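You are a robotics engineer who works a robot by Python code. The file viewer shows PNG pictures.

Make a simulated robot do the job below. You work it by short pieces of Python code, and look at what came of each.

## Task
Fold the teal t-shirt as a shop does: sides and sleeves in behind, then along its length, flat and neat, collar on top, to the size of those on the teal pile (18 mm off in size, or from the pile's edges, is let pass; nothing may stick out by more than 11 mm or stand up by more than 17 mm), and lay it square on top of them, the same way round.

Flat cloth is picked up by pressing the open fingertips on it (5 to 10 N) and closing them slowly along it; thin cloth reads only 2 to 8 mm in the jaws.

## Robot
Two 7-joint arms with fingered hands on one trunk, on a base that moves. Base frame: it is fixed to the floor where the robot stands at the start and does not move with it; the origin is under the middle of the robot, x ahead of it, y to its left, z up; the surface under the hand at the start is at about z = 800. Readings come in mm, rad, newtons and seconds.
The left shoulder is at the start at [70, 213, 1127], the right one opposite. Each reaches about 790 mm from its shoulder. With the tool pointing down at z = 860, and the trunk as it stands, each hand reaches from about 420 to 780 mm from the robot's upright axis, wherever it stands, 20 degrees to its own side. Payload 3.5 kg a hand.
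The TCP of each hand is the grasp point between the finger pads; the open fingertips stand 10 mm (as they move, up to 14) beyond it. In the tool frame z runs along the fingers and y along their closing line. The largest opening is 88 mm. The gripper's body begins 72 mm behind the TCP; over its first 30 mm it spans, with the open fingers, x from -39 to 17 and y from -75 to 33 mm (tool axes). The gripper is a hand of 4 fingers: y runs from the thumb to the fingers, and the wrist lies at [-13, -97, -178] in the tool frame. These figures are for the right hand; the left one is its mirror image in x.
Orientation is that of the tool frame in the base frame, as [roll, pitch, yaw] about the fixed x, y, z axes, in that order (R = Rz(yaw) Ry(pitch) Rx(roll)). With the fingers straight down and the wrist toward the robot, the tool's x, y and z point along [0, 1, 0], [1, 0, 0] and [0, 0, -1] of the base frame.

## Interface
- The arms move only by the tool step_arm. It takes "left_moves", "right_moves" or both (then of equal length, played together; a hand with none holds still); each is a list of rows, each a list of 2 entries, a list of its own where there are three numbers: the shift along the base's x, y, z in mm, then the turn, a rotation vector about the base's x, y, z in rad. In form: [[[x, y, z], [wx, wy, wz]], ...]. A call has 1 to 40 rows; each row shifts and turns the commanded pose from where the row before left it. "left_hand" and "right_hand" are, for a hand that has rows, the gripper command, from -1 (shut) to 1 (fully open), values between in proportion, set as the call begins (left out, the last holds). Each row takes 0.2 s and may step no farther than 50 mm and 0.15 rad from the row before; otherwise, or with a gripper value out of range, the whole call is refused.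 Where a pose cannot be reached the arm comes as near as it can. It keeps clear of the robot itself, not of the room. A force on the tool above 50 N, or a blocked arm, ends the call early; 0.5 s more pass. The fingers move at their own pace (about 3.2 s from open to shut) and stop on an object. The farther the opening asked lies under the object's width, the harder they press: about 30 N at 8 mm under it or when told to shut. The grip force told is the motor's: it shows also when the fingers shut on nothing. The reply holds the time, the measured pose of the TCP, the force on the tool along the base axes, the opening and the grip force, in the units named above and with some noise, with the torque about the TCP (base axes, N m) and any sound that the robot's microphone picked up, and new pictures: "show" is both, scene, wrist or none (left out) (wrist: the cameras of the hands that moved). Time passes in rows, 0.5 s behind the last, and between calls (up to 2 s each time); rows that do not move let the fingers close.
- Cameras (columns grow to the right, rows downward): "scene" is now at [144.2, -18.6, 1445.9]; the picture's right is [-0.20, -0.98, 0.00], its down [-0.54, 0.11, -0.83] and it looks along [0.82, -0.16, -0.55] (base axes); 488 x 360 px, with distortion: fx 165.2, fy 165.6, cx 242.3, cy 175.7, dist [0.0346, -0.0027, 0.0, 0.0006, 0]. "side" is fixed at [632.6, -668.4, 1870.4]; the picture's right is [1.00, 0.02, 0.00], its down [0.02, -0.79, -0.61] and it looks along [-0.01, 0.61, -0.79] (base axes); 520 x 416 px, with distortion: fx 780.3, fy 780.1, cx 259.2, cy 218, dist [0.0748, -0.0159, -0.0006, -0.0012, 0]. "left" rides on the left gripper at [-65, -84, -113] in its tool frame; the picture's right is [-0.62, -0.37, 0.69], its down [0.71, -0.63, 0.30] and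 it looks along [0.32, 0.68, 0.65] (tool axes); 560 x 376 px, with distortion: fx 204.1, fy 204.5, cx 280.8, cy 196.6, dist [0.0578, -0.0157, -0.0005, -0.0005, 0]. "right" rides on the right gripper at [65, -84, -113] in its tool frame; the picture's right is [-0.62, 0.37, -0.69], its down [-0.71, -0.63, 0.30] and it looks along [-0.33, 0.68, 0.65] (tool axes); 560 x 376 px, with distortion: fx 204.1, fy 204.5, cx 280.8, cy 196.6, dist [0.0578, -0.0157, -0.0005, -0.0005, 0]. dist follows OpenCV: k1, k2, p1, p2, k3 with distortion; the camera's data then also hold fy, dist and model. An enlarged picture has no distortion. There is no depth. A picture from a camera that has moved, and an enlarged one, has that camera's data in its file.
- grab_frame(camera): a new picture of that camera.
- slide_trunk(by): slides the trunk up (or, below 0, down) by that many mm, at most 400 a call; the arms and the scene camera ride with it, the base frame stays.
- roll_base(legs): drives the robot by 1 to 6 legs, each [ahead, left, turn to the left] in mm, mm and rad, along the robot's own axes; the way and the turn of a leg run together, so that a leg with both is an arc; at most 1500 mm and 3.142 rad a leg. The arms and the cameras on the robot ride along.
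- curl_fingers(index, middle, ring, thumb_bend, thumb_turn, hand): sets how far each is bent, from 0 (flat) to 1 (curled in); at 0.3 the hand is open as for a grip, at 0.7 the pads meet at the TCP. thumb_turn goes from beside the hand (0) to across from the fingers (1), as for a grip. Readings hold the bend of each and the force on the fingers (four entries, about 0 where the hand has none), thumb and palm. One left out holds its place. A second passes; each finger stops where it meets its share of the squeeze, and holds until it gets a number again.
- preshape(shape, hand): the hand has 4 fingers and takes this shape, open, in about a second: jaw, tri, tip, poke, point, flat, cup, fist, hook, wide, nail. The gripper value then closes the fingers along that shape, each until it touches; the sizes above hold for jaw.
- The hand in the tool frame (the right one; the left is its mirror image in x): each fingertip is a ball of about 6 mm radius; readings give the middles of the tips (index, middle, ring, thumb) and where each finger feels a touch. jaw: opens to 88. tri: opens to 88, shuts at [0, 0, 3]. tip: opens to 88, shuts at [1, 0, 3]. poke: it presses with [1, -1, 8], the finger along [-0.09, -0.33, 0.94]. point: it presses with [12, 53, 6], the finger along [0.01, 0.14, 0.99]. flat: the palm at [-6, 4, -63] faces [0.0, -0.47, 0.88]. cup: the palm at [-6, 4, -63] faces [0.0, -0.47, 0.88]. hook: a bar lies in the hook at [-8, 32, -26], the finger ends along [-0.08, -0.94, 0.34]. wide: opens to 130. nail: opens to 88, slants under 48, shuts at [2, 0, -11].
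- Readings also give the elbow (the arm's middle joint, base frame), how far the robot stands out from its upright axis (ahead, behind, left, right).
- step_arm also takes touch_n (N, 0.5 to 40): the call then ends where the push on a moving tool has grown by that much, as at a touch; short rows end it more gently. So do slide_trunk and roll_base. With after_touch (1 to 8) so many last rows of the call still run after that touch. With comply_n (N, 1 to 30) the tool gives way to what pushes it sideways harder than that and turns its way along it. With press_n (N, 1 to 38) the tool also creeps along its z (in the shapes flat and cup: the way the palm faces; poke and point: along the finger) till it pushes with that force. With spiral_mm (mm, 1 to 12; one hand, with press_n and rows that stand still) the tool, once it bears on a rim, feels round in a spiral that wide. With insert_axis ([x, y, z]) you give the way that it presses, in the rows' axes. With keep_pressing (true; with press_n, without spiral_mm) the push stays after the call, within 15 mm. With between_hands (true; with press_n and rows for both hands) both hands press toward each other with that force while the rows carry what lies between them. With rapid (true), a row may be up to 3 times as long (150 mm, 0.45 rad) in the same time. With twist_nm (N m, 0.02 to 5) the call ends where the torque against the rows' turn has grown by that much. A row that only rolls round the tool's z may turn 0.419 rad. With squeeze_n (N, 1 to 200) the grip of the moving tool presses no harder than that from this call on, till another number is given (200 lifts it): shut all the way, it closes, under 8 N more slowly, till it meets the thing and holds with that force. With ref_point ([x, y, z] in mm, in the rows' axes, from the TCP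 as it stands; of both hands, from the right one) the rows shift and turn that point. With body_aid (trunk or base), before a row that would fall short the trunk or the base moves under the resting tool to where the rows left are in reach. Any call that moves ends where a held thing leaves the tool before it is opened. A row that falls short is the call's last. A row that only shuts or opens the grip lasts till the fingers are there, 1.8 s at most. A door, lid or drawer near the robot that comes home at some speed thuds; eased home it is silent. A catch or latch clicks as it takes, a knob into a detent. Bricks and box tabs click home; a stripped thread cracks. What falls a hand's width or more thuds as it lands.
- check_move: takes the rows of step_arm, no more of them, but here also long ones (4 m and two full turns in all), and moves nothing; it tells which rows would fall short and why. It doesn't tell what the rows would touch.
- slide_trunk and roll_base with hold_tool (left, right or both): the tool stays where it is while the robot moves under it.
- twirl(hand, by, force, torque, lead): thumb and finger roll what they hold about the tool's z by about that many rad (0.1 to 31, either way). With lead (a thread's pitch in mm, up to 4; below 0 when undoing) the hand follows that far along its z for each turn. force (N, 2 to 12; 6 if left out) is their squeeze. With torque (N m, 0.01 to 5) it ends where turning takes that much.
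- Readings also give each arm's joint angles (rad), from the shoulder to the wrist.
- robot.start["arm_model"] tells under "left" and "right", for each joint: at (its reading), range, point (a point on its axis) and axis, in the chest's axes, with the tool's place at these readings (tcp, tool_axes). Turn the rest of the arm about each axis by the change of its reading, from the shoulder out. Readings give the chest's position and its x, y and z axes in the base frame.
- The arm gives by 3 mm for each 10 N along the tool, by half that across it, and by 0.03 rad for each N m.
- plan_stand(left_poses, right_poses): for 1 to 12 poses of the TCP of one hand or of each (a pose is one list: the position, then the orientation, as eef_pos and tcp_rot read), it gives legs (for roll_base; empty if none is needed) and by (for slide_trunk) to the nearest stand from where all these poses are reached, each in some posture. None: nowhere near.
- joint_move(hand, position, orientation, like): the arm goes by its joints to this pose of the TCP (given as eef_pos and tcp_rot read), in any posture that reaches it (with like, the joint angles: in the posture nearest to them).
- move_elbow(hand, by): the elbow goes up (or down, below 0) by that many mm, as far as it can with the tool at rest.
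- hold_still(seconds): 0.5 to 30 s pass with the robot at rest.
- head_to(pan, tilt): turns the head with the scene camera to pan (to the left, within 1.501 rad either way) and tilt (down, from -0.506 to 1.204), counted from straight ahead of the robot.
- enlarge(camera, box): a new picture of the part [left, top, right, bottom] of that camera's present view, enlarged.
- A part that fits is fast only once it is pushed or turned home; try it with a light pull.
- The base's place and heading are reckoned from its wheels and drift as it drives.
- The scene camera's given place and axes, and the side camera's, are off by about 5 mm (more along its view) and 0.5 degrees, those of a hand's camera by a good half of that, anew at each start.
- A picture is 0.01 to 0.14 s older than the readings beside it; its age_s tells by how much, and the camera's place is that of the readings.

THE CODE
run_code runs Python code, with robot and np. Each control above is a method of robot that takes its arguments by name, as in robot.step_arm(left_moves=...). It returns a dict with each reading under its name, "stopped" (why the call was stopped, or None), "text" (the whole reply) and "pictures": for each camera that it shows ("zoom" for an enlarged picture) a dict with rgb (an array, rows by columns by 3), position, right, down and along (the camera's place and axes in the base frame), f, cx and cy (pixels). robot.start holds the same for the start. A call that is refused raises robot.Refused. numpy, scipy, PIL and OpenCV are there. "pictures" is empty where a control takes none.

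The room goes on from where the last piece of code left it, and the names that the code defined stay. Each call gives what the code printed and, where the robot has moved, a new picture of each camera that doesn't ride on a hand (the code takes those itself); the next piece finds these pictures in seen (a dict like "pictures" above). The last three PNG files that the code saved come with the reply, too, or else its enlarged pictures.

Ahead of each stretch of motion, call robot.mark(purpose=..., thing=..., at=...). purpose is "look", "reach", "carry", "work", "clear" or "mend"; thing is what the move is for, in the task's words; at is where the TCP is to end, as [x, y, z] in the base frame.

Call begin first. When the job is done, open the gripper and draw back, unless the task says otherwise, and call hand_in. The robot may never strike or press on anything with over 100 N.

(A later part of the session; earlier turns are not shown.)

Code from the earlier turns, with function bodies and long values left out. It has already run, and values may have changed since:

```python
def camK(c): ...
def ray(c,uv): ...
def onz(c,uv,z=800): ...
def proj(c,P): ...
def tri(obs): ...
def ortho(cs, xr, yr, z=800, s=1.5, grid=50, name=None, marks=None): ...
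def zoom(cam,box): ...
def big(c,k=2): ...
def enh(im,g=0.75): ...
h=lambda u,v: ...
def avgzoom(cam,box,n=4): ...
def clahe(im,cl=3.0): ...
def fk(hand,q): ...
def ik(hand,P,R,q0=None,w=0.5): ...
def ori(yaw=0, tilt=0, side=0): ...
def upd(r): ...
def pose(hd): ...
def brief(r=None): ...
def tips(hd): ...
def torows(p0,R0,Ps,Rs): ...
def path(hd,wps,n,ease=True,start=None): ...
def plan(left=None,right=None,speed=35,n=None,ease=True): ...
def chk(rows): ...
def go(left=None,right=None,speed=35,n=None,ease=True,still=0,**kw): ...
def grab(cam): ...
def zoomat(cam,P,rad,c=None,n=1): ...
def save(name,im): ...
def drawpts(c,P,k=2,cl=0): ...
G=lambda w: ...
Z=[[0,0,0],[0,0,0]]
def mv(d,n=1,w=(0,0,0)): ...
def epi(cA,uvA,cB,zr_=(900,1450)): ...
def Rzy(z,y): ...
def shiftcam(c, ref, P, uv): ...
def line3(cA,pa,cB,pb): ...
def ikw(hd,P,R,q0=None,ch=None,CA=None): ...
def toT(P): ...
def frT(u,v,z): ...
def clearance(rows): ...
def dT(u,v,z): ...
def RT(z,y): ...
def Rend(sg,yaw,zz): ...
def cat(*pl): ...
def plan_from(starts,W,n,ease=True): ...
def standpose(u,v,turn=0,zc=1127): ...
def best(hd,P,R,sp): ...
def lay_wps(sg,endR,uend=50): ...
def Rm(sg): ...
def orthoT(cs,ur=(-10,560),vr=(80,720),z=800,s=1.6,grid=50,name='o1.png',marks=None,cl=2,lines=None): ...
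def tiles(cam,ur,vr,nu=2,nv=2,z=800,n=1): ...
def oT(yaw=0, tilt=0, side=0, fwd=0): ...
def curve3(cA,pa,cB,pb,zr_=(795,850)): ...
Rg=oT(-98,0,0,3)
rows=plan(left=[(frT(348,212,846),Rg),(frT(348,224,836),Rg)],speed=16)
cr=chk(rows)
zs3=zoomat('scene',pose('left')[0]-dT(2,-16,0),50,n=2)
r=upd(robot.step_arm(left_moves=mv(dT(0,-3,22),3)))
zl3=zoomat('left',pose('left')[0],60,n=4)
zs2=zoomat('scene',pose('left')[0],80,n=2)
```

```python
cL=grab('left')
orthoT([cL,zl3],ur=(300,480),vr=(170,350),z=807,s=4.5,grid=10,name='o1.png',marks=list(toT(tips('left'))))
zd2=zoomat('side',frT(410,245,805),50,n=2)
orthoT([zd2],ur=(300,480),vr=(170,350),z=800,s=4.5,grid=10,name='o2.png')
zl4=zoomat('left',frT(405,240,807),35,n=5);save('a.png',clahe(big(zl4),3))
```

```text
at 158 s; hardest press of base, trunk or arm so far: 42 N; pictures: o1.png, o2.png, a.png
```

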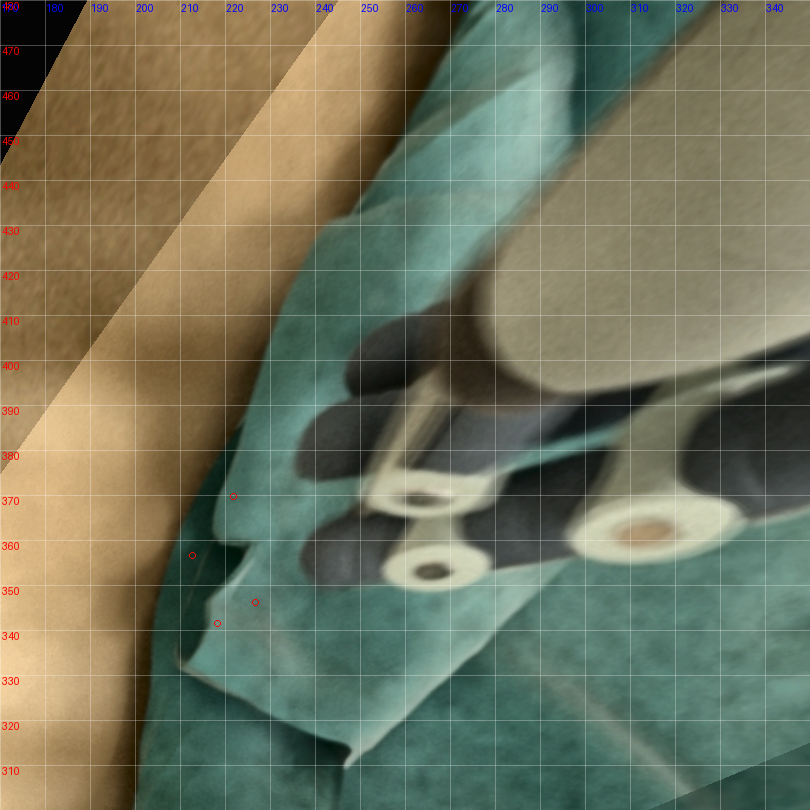

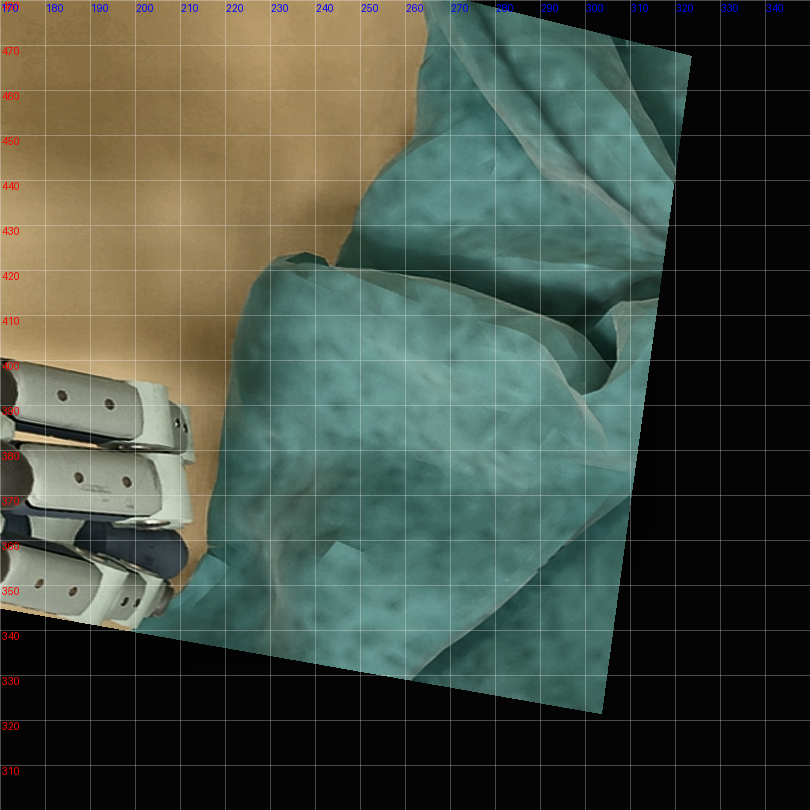

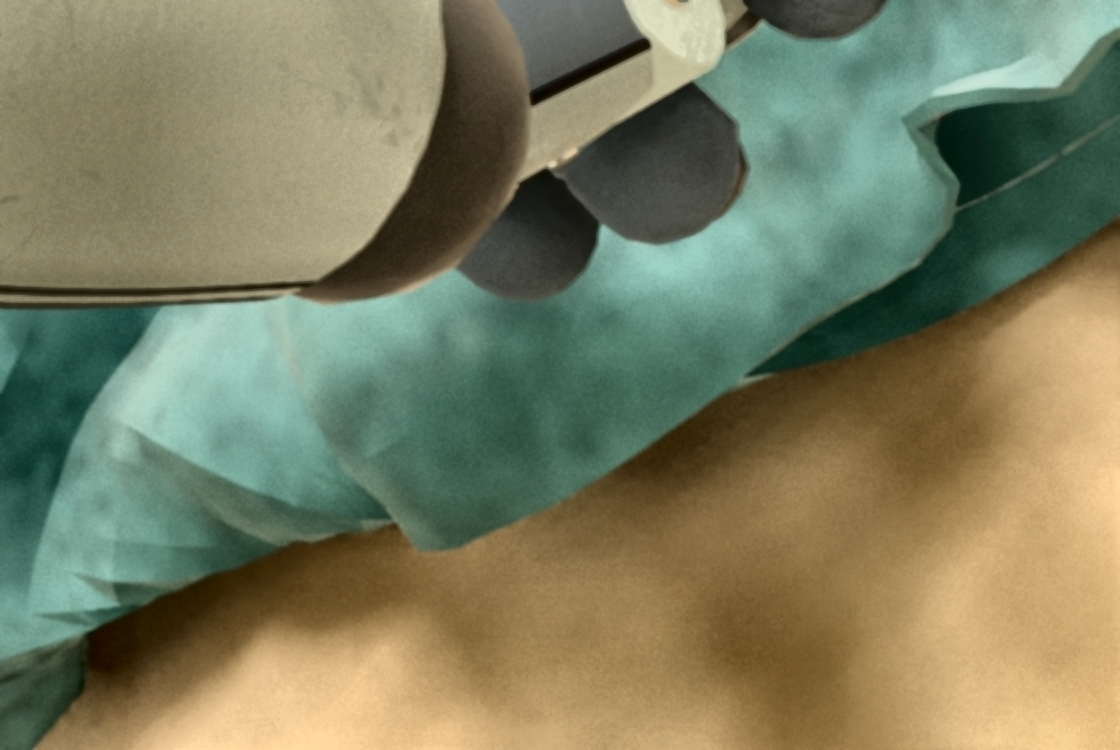

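```python
Rg=oT(-15)
rows=plan(left=[(frT(352,222,852),oT(-55)),(frT(355,224,850),Rg)],speed=30);cr=chk(rows)
if 'every row' in cr['text']:
    r=upd(robot.step_arm(**rows,left_hand=G(30)));brief();print(toT(tips('left')).round(1))
    zl5=zoomat('left',frT(358,228,820),42,n=4);save('a.png',clahe(big(zl5),3))
    zd2=zoomat('side',frT(358,228,820),40,n=2);save('b.png',drawpts(zd2,tips('left'),cl=3))
    zs2=zoomat('scene',frT(358,228,820),50,n=2);save('c.png',drawpts(zs2,tips('left'),cl=3))
```

```text
every row is in reach
left fingertips at the last pose, as now bent (base frame): [[720.0, 196.0, 847.0], [716.0, 214.0, 851.0], [723.0, 227.0, 850.0], [726.0, 204.0, 852.0]]
left [719.2 204.4 850.3] z [-0.  0. -1.] y [ 1.  -0.1 -0. ] F [0.1, -0.4, 0.3] w 31.2 gf 0.1 ff [0.0, 0.0, 0.1, 0.1, 0.0, 0.1] q [1.916, 0.63, 0.688, 1.749, 0.405, 0.298, -0.813]
right [ 660.9 -187.9  914.5] z [ 0.  0. -1.] y [0.36 0.93 0.  ] F [-0.1, -0.1, 0.1] w 24.2 gf 0.1 ff [0.0, 0.0, 0.1, 0.0, 0.1, 0.0] q [1.766, 1.141, 1.253, 2.087, 0.763, -0.061, -1.656]
t 161.3 base [198.9, -75.9, 0.164] chest [201.7, -74.7, 1166.9]
[[376.6 235.8 846. ]
 [379.1 221.9 846.9]
 [382.9 206.6 850.6]
 [334.5 218.6 847.7]]
at 161 s; hardest press of base, trunk or arm so far: 42 N; pictures: scene, side, a.png, b.png, c.png
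```

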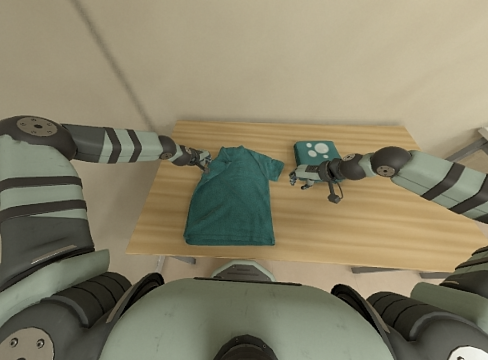

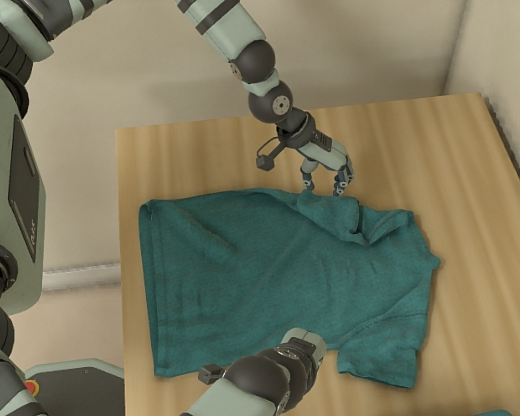

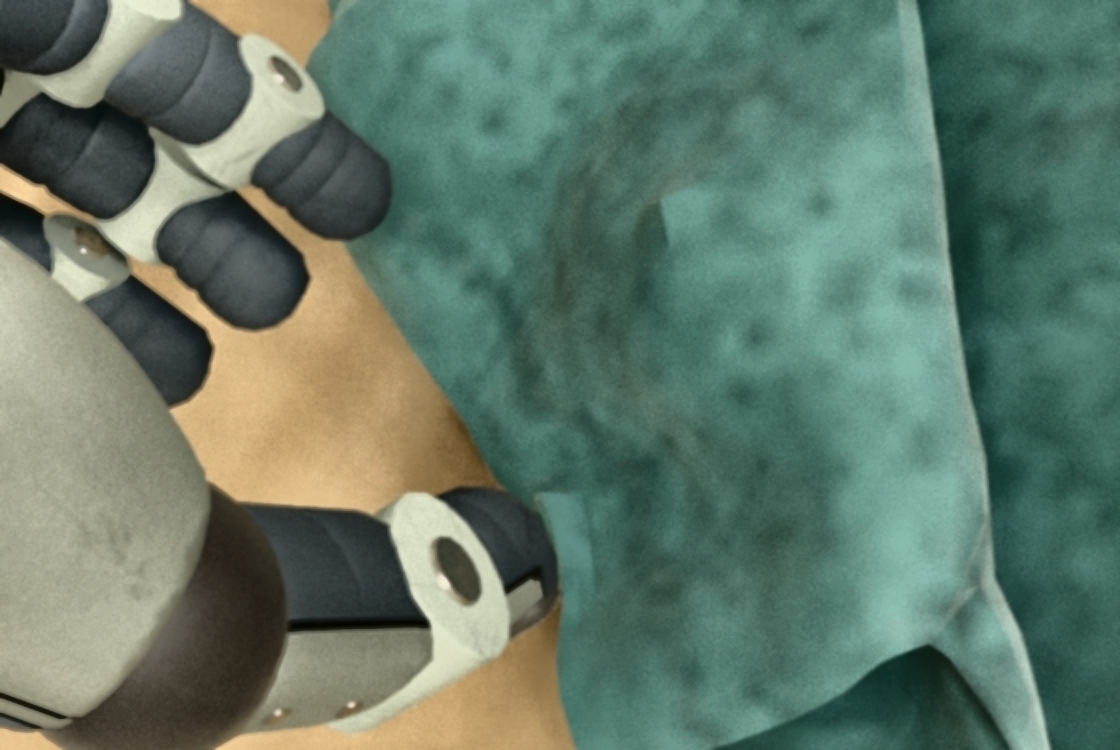

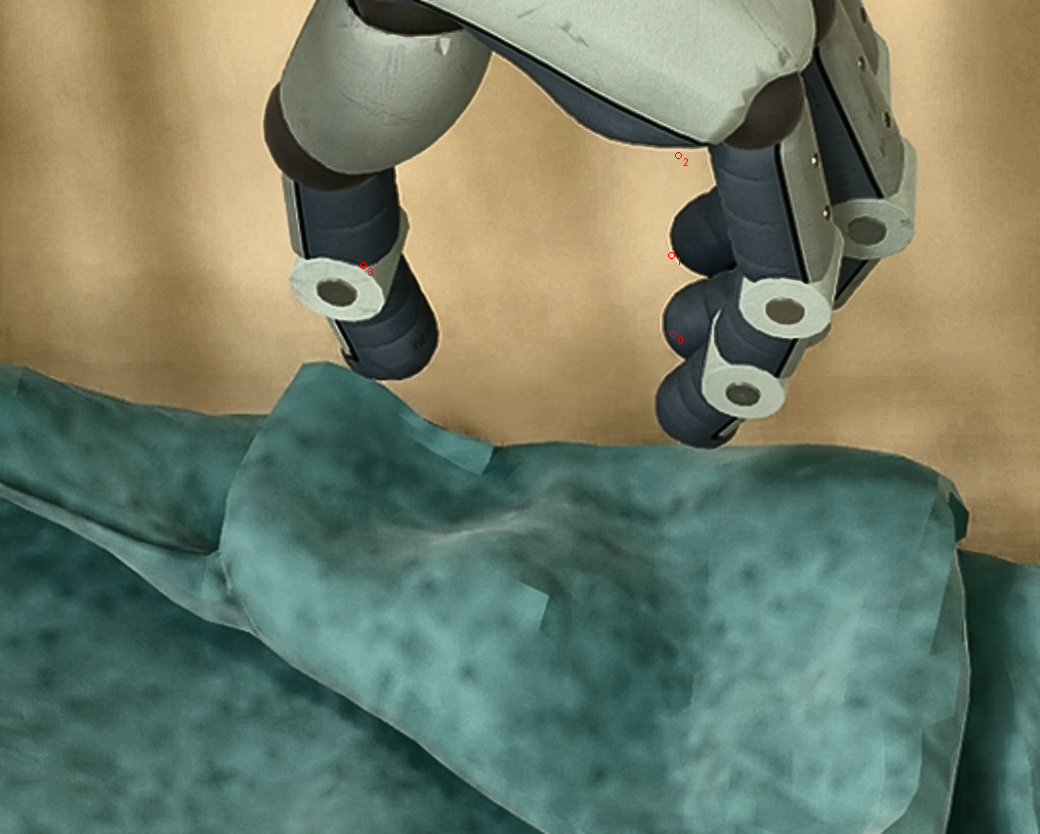

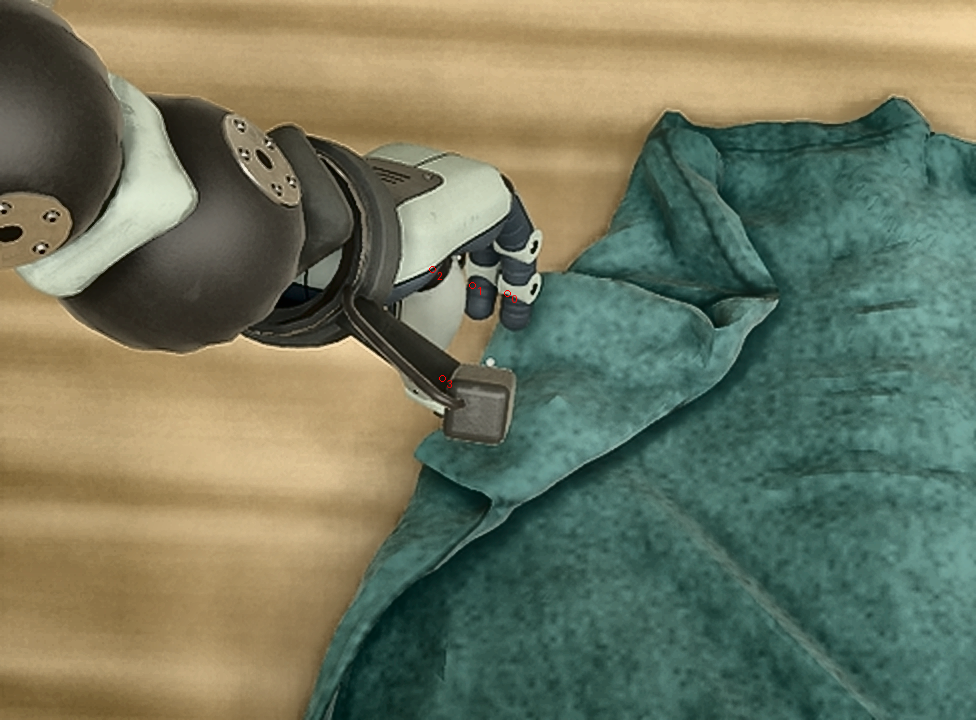

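```python
zd2s,d=shiftcam(zd2,zd2,tips('left')[[0,3]],[h(697,407),h(395,338)]);print(d)
for nm,o in (('pleat',[(zl5,h(538,493)),(zl4,h(905,122)),(zd2s,h(492,447))]),('dome',[(zl5,h(662,198)),(zd2s,h(548,597))]),('armpit',[(zl5,h(933,645)),(zd2s,h(220,552))])):
    X,e=tri(o);print(nm,toT(X).round(1),e)
Rg=oT(-22)
r=go(left=[(frT(346,234,842),Rg),(frT(345,235,820),Rg)],speed=8,left_hand=G(52),touch_n=1.5);brief();print(toT(tips('left')).round(1))
zl5=zoomat('left',frT(345,235,820),50,n=4);save('a.png',clahe(big(zl5),3))
zd2=zoomat('side',frT(345,235,820),40,n=2);save('b.png',clahe(big(zd2),3))
```

```text
[-4.2247363   8.11182796  6.43027813]
pleat [352.2 217.  820.3] [1.1, 0.7, 1.6]
dome [353.1 252.4 828.4] [1.2, 1.2]
armpit [309.1 232.9 821.4] [0.9, 0.9]
left [709.5 192.7 819.5] z [-0. -0. -1.] y [ 0.97 -0.22 -0.  ] F [0.2, -0.1, 1.2] w 53.3 gf 0.0 ff [0.0, 0.0, 0.0, 0.1, 0.1, 0.1] q [1.845, 0.623, 0.651, 1.726, 0.272, 0.278, -0.96]
right [ 660.8 -187.7  914.6] z [ 0.  0. -1.] y [0.36 0.93 0.  ] F [-0.1, 0.0, 0.1] w 24.2 gf 0.2 ff [0.0, 0.1, 0.1, 0.0, 0.0, 0.0] q [1.766, 1.141, 1.253, 2.087, 0.763, -0.061, -1.656]
t 163.5 base [198.9, -75.9, 0.164] chest [201.5, -74.5, 1167.0]
[[374.  252.3 815.2]
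 [378.8 239.  816.1]
 [383.3 225.2 819.3]
 [314.  221.  815.9]]
at 164 s; hardest press of base, trunk or arm so far: 42 N; pictures: scene, side, a.png, b.png
```

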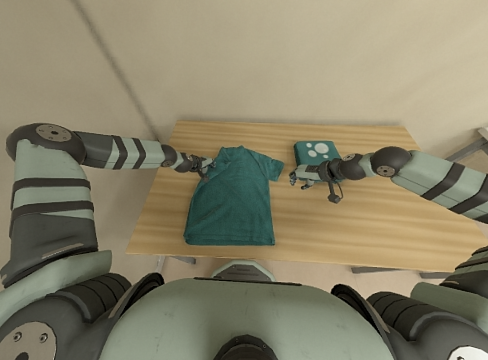

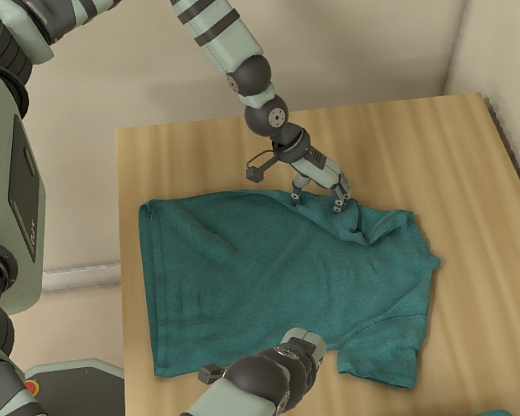

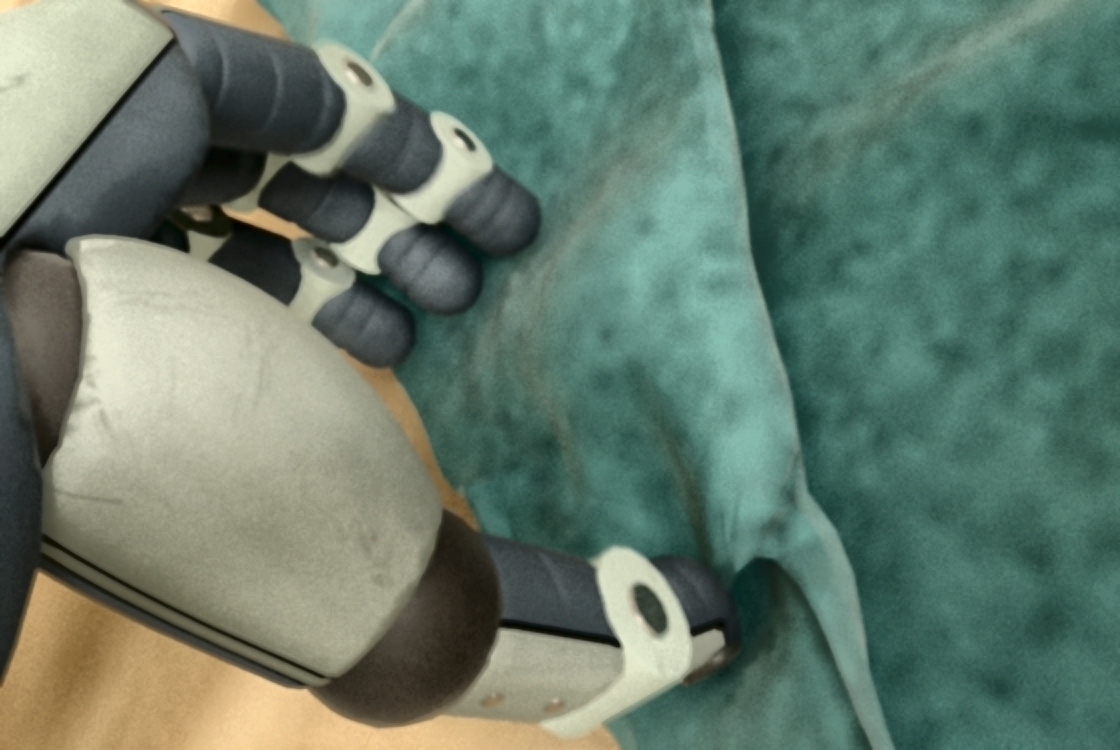

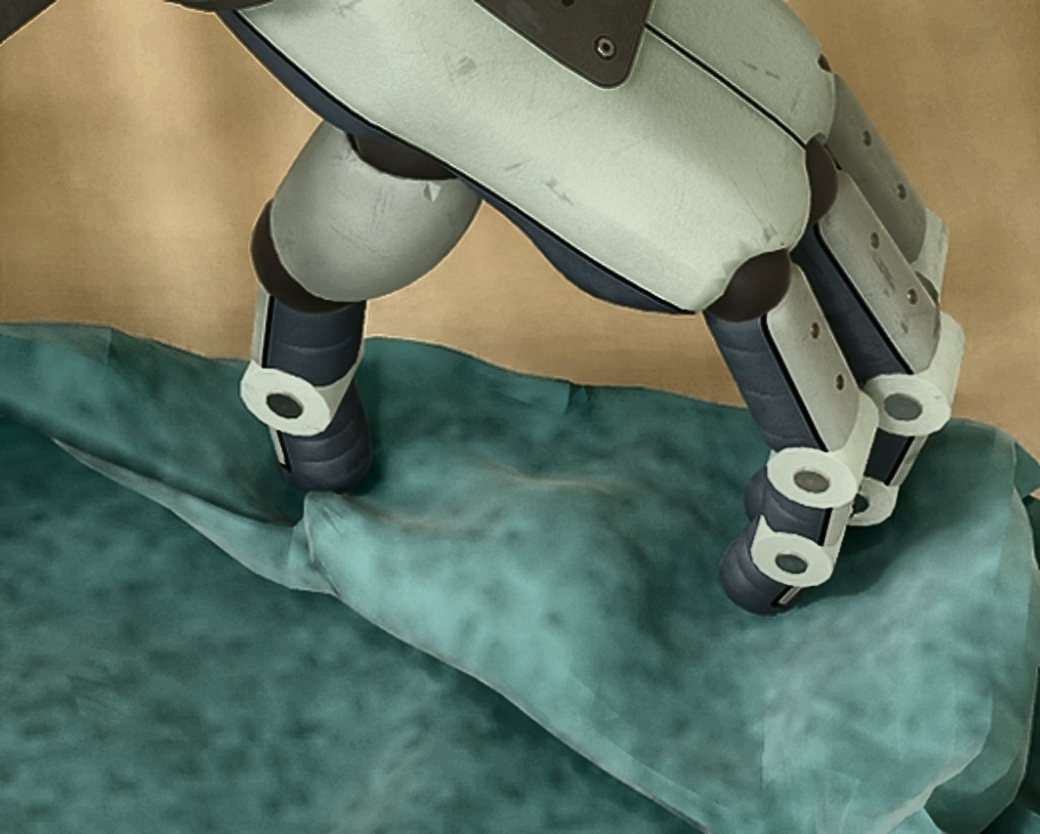

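```python
r=upd(robot.step_arm(left_moves=mv([0,0,1.5],2)+[Z]*9,left_hand=-1));brief();print(r['left_fingertips'])
r=upd(robot.step_arm(left_moves=mv(dT(2,-22,16),4)));brief()
zl3=zoomat('left',pose('left')[0],60,n=2);save('a.png',clahe(big(zl3),2))
zs2=zoomat('scene',pose('left')[0],90,n=2);save('c.png',clahe(big(zs2),2))
zd2=zoomat('side',pose('left')[0]+dT(20,30,0),90,n=2);save('b.png',clahe(big(zd2),2))
```

```text
left [709.3 192.4 821.4] z [-0. -0. -1.] y [ 0.97 -0.22 -0.  ] F [0.3, -0.3, 1.0] w 0.0 gf 29.9 ff [0.0, 0.0, 0.0, 0.1, 0.0, 0.0] q [1.848, 0.625, 0.651, 1.73, 0.274, 0.278, -0.958]
right [ 660.8 -187.7  914.6] z [ 0.  0. -1.] y [0.36 0.93 0.  ] F [0.0, -0.2, 0.2] w 24.2 gf 0.1 ff [0.1, 0.0, 0.0, 0.0, 0.0, 0.0] q [1.766, 1.141, 1.253, 2.087, 0.763, -0.063, -1.656]
t 169.0 base [198.9, -75.9, 0.164] chest [201.4, -74.6, 1166.9]
[[-7.3, 2.0, 2.5], [9.6, 1.1, 3.1], [22.7, -2.3, -0.4], [-0.4, -9.4, 3.5]]
left [706.9 214.1 837.5] z [-0. -0. -1.] y [ 0.97 -0.22 -0.  ] F [0.3, -0.6, 0.4] w 0.0 gf 30.1 ff [0.0, 0.1, 0.0, 0.0, 0.1, 0.1] q [1.909, 0.681, 0.625, 1.745, 0.279, 0.227, -0.99]
right [ 660.8 -187.6  914.7] z [ 0.  0. -1.] y [0.36 0.93 0.  ] F [-0.1, 0.0, 0.2] w 24.2 gf 0.1 ff [0.0, 0.0, 0.1, 0.0, 0.1, 0.1] q [1.766, 1.141, 1.253, 2.087, 0.763, -0.063, -1.656]
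t 170.3 base [198.9, -75.9, 0.164] chest [201.4, -74.3, 1166.9]
at 171 s; hardest press of base, trunk or arm so far: 42 N; pictures: scene, side, a.png, c.png, b.png
```

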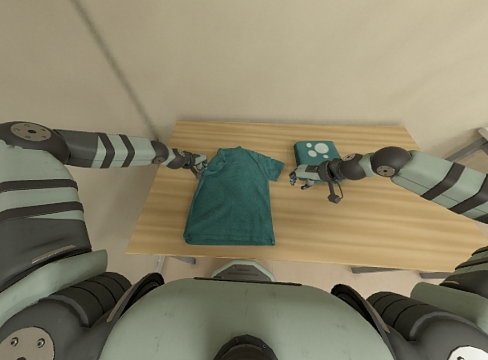

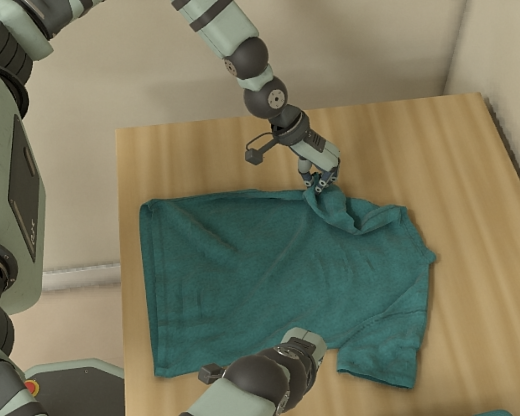

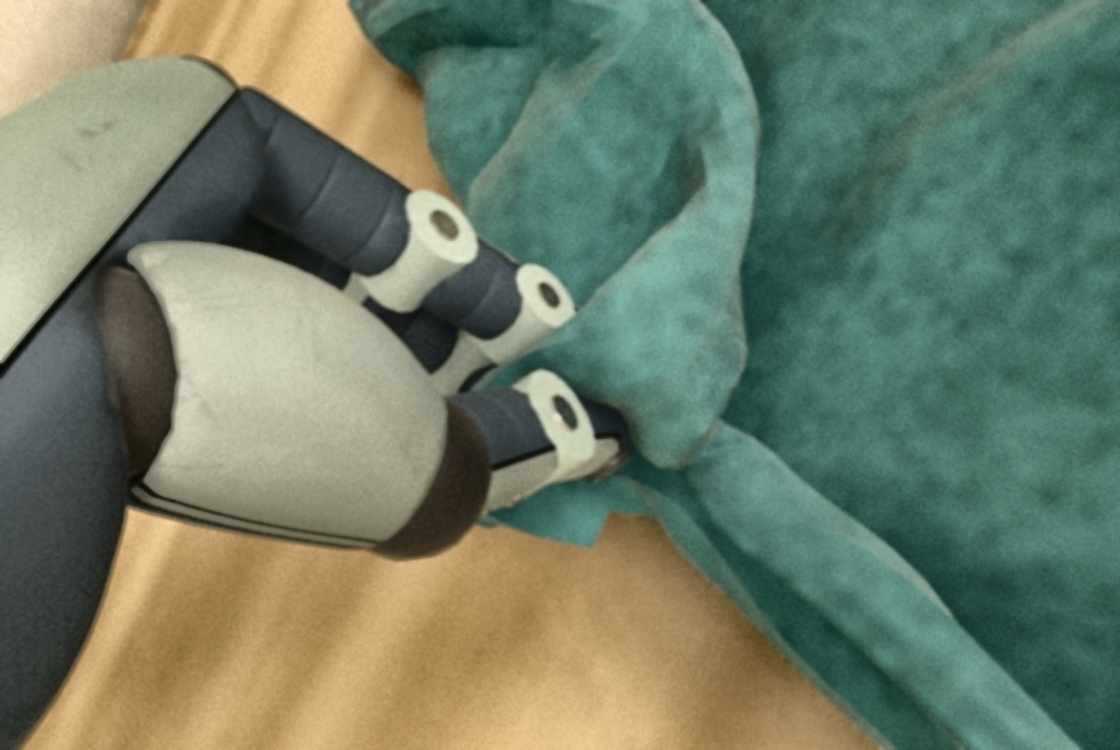

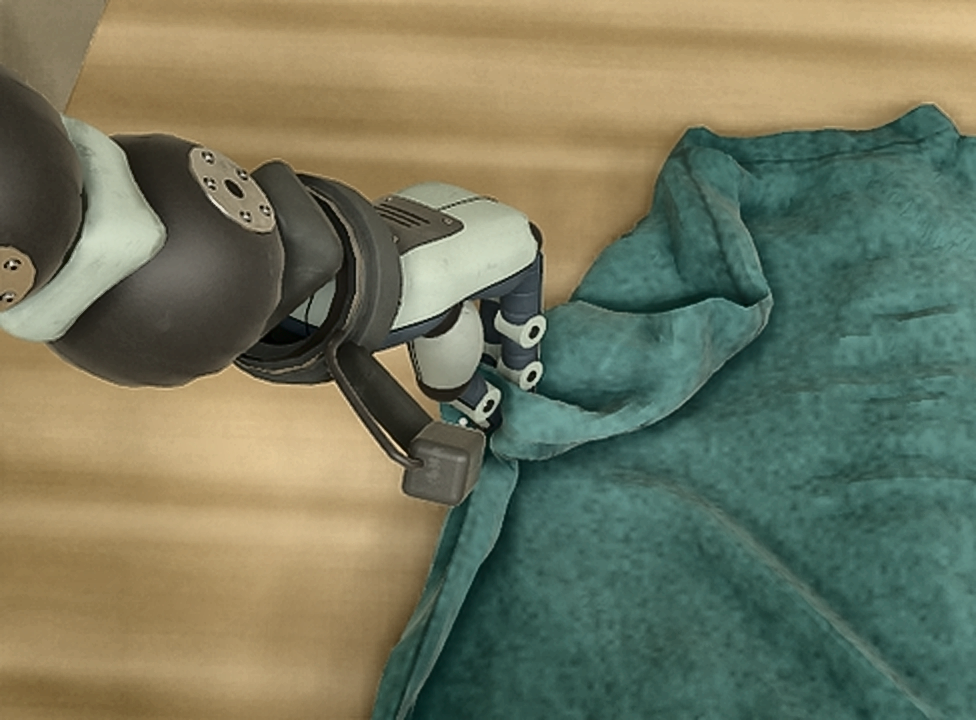

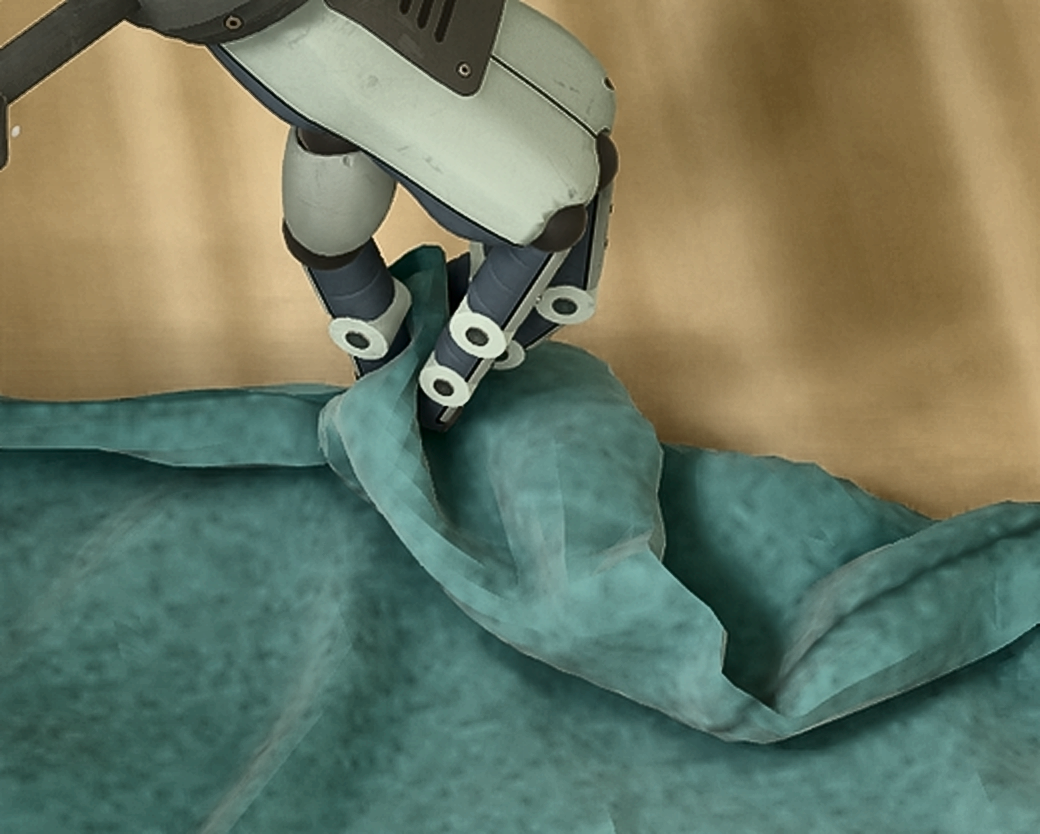

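```python
robot.mark(purpose='work',thing='teal t-shirt (spread the left sleeve)',at=list(map(float,frT(362,130,828))))
rows=plan(left=[(frT(355,180,852),oT(-5)),(frT(362,138,840),oT(12))],speed=14);cr=chk(rows);clearance(rows)
if 'every row' in cr['text']:
    r=upd(robot.step_arm(**rows));brief()
    zl3=zoomat('left',frT(400,180,810),90,n=2);save('a.png',clahe(big(zl3),2))
    zd2=zoomat('side',frT(380,200,810),140,n=2);save('b.png',clahe(big(zd2),2))
    zs2=zoomat('scene',frT(380,200,810),140,n=2);save('c.png',clahe(big(zs2),2))
```

```text
every row is in reach
left fingertips at the last pose, as now bent (base frame): [[716.0, 286.0, 836.0], [710.0, 301.0, 837.0], [702.0, 312.0, 840.0], [704.0, 288.0, 837.0]]
left min elbow/wrist v 30 (wall touch at -157) min z 1018 end q [ 1.9   0.68  0.67  1.68  0.6   0.41 -0.44] err 0.0
left [712.2 291.3 840. ] z [ 0.  0. -1.] y [0.93 0.36 0.  ] F [-0.2, -0.8, 0.0] w 0.0 gf 29.8 ff [0.0, 0.1, 0.1, 0.0, 0.0, 0.1] q [1.902, 0.689, 0.677, 1.696, 0.602, 0.421, -0.45]
right [ 660.9 -187.6  914.6] z [ 0.  0. -1.] y [0.36 0.93 0.  ] F [-0.2, -0.1, 0.1] w 24.2 gf 0.0 ff [0.0, 0.0, 0.0, 0.1, 0.0, 0.1] q [1.768, 1.141, 1.253, 2.087, 0.763, -0.063, -1.655]
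t 173.3 base [198.9, -75.9, 0.164] chest [201.6, -74.4, 1166.6]
at 173 s; hardest press of base, trunk or arm so far: 42 N; pictures: scene, side, a.png, b.png, c.png
```

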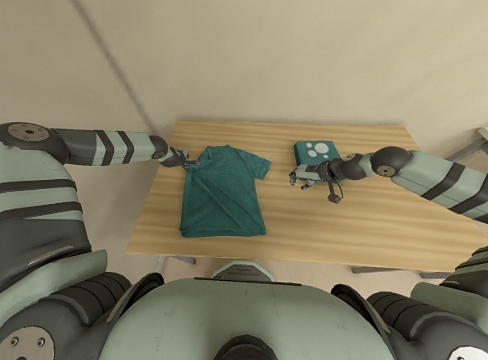

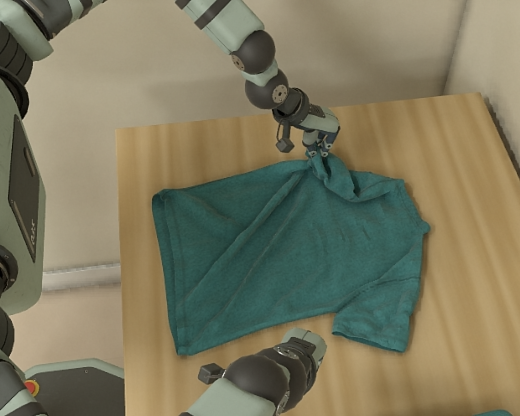

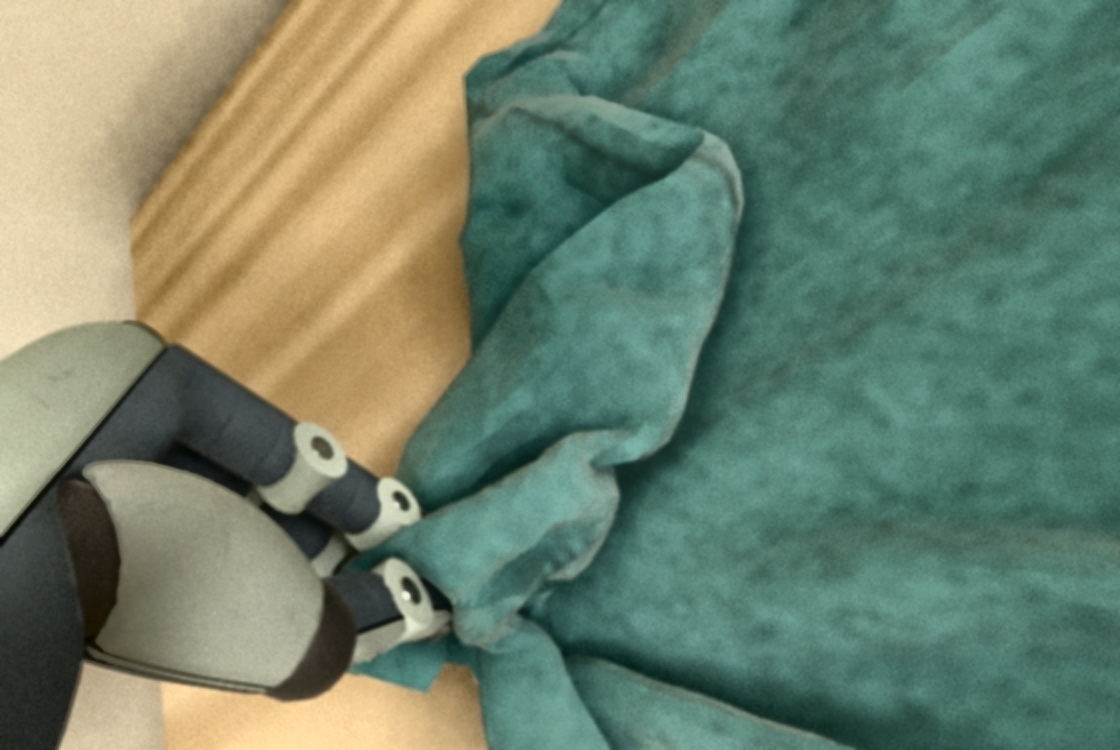

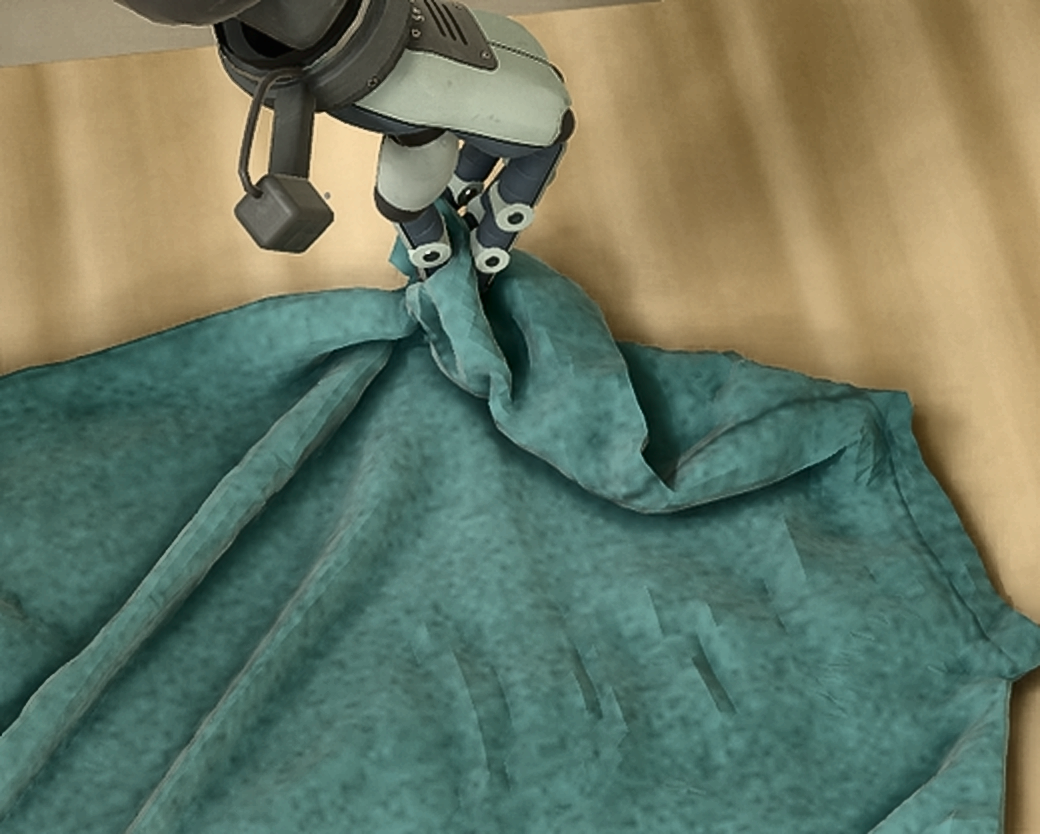

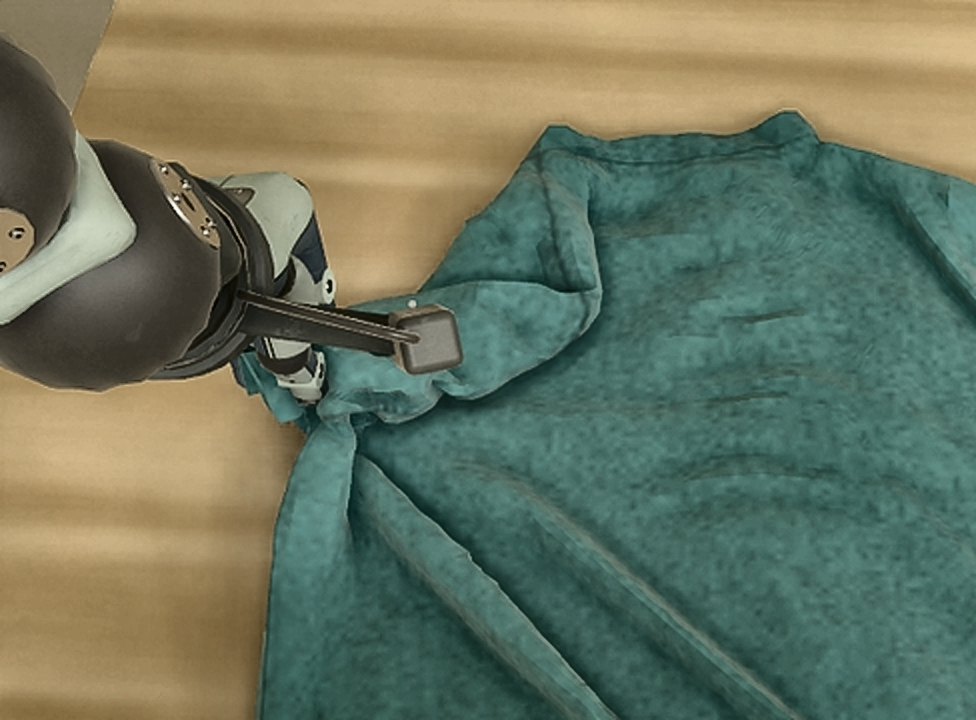

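```python
robot.mark(purpose='mend',thing='teal t-shirt (left sleeve end)',at=list(map(float,frT(400,130,815))))
r=upd(robot.step_arm(left_moves=mv([0,0,-10],2)+[Z]*3,left_hand=G(34)))
rows=plan(left=[(frT(364,134,865),None),(frT(395,100,895),oT(-45))],speed=26);cr=chk(rows);clearance(rows)
if 'every row' in cr['text']:
    r=upd(robot.step_arm(**rows,left_hand=G(28)));brief()
    zl3=zoomat('left',frT(390,160,810),80,n=2);save('a.png',clahe(big(zl3),2))
    TS=tiles('scene',(0,540),(60,660));TD=tiles('side',(0,540),(60,600))
    orthoT(TS,vr=(40,680),name='o1.png');orthoT(TD,vr=(40,680),name='o2.png')
```

```text
every row is in reach
left fingertips at the last pose, as now bent (base frame): [[754.0, 316.0, 891.0], [763.0, 327.0, 892.0], [772.0, 339.0, 895.0], [719.0, 347.0, 893.0]]
left min elbow/wrist v -3 (wall touch at -157) min z 1027 end q [ 1.95  0.76  0.55  1.25  0.18 -0.54 -1.47] err 0.0
STOPPED: stopped in row 3 (left hand): the held thing left the tool; the commanded pose is now the measured one
left [713.6 297.1 869.7] z [ 0.  0. -1.] y [0.96 0.29 0.  ] F [0.1, -0.5, 0.3] w 25.0 gf 0.1 ff [0.0, 0.1, 0.0, 0.0, 0.1, 0.0] q [1.995, 0.731, 0.658, 1.724, 0.595, 0.347, -0.539]
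right [ 660.6 -187.3  914.9] z [ 0.  0. -1.] y [0.36 0.93 0.  ] F [-0.1, -0.1, 0.3] w 24.2 gf 0.1 ff [0.1, 0.0, 0.1, 0.1, 0.1, 0.1] q [1.766, 1.141, 1.253, 2.086, 0.763, -0.063, -1.656]
t 175.6 base [198.9, -75.9, 0.164] chest [201.2, -73.9, 1166.6]
at 176 s; hardest press of base, trunk or arm so far: 42 N; pictures: scene, side, a.png, o1.png, o2.png
```

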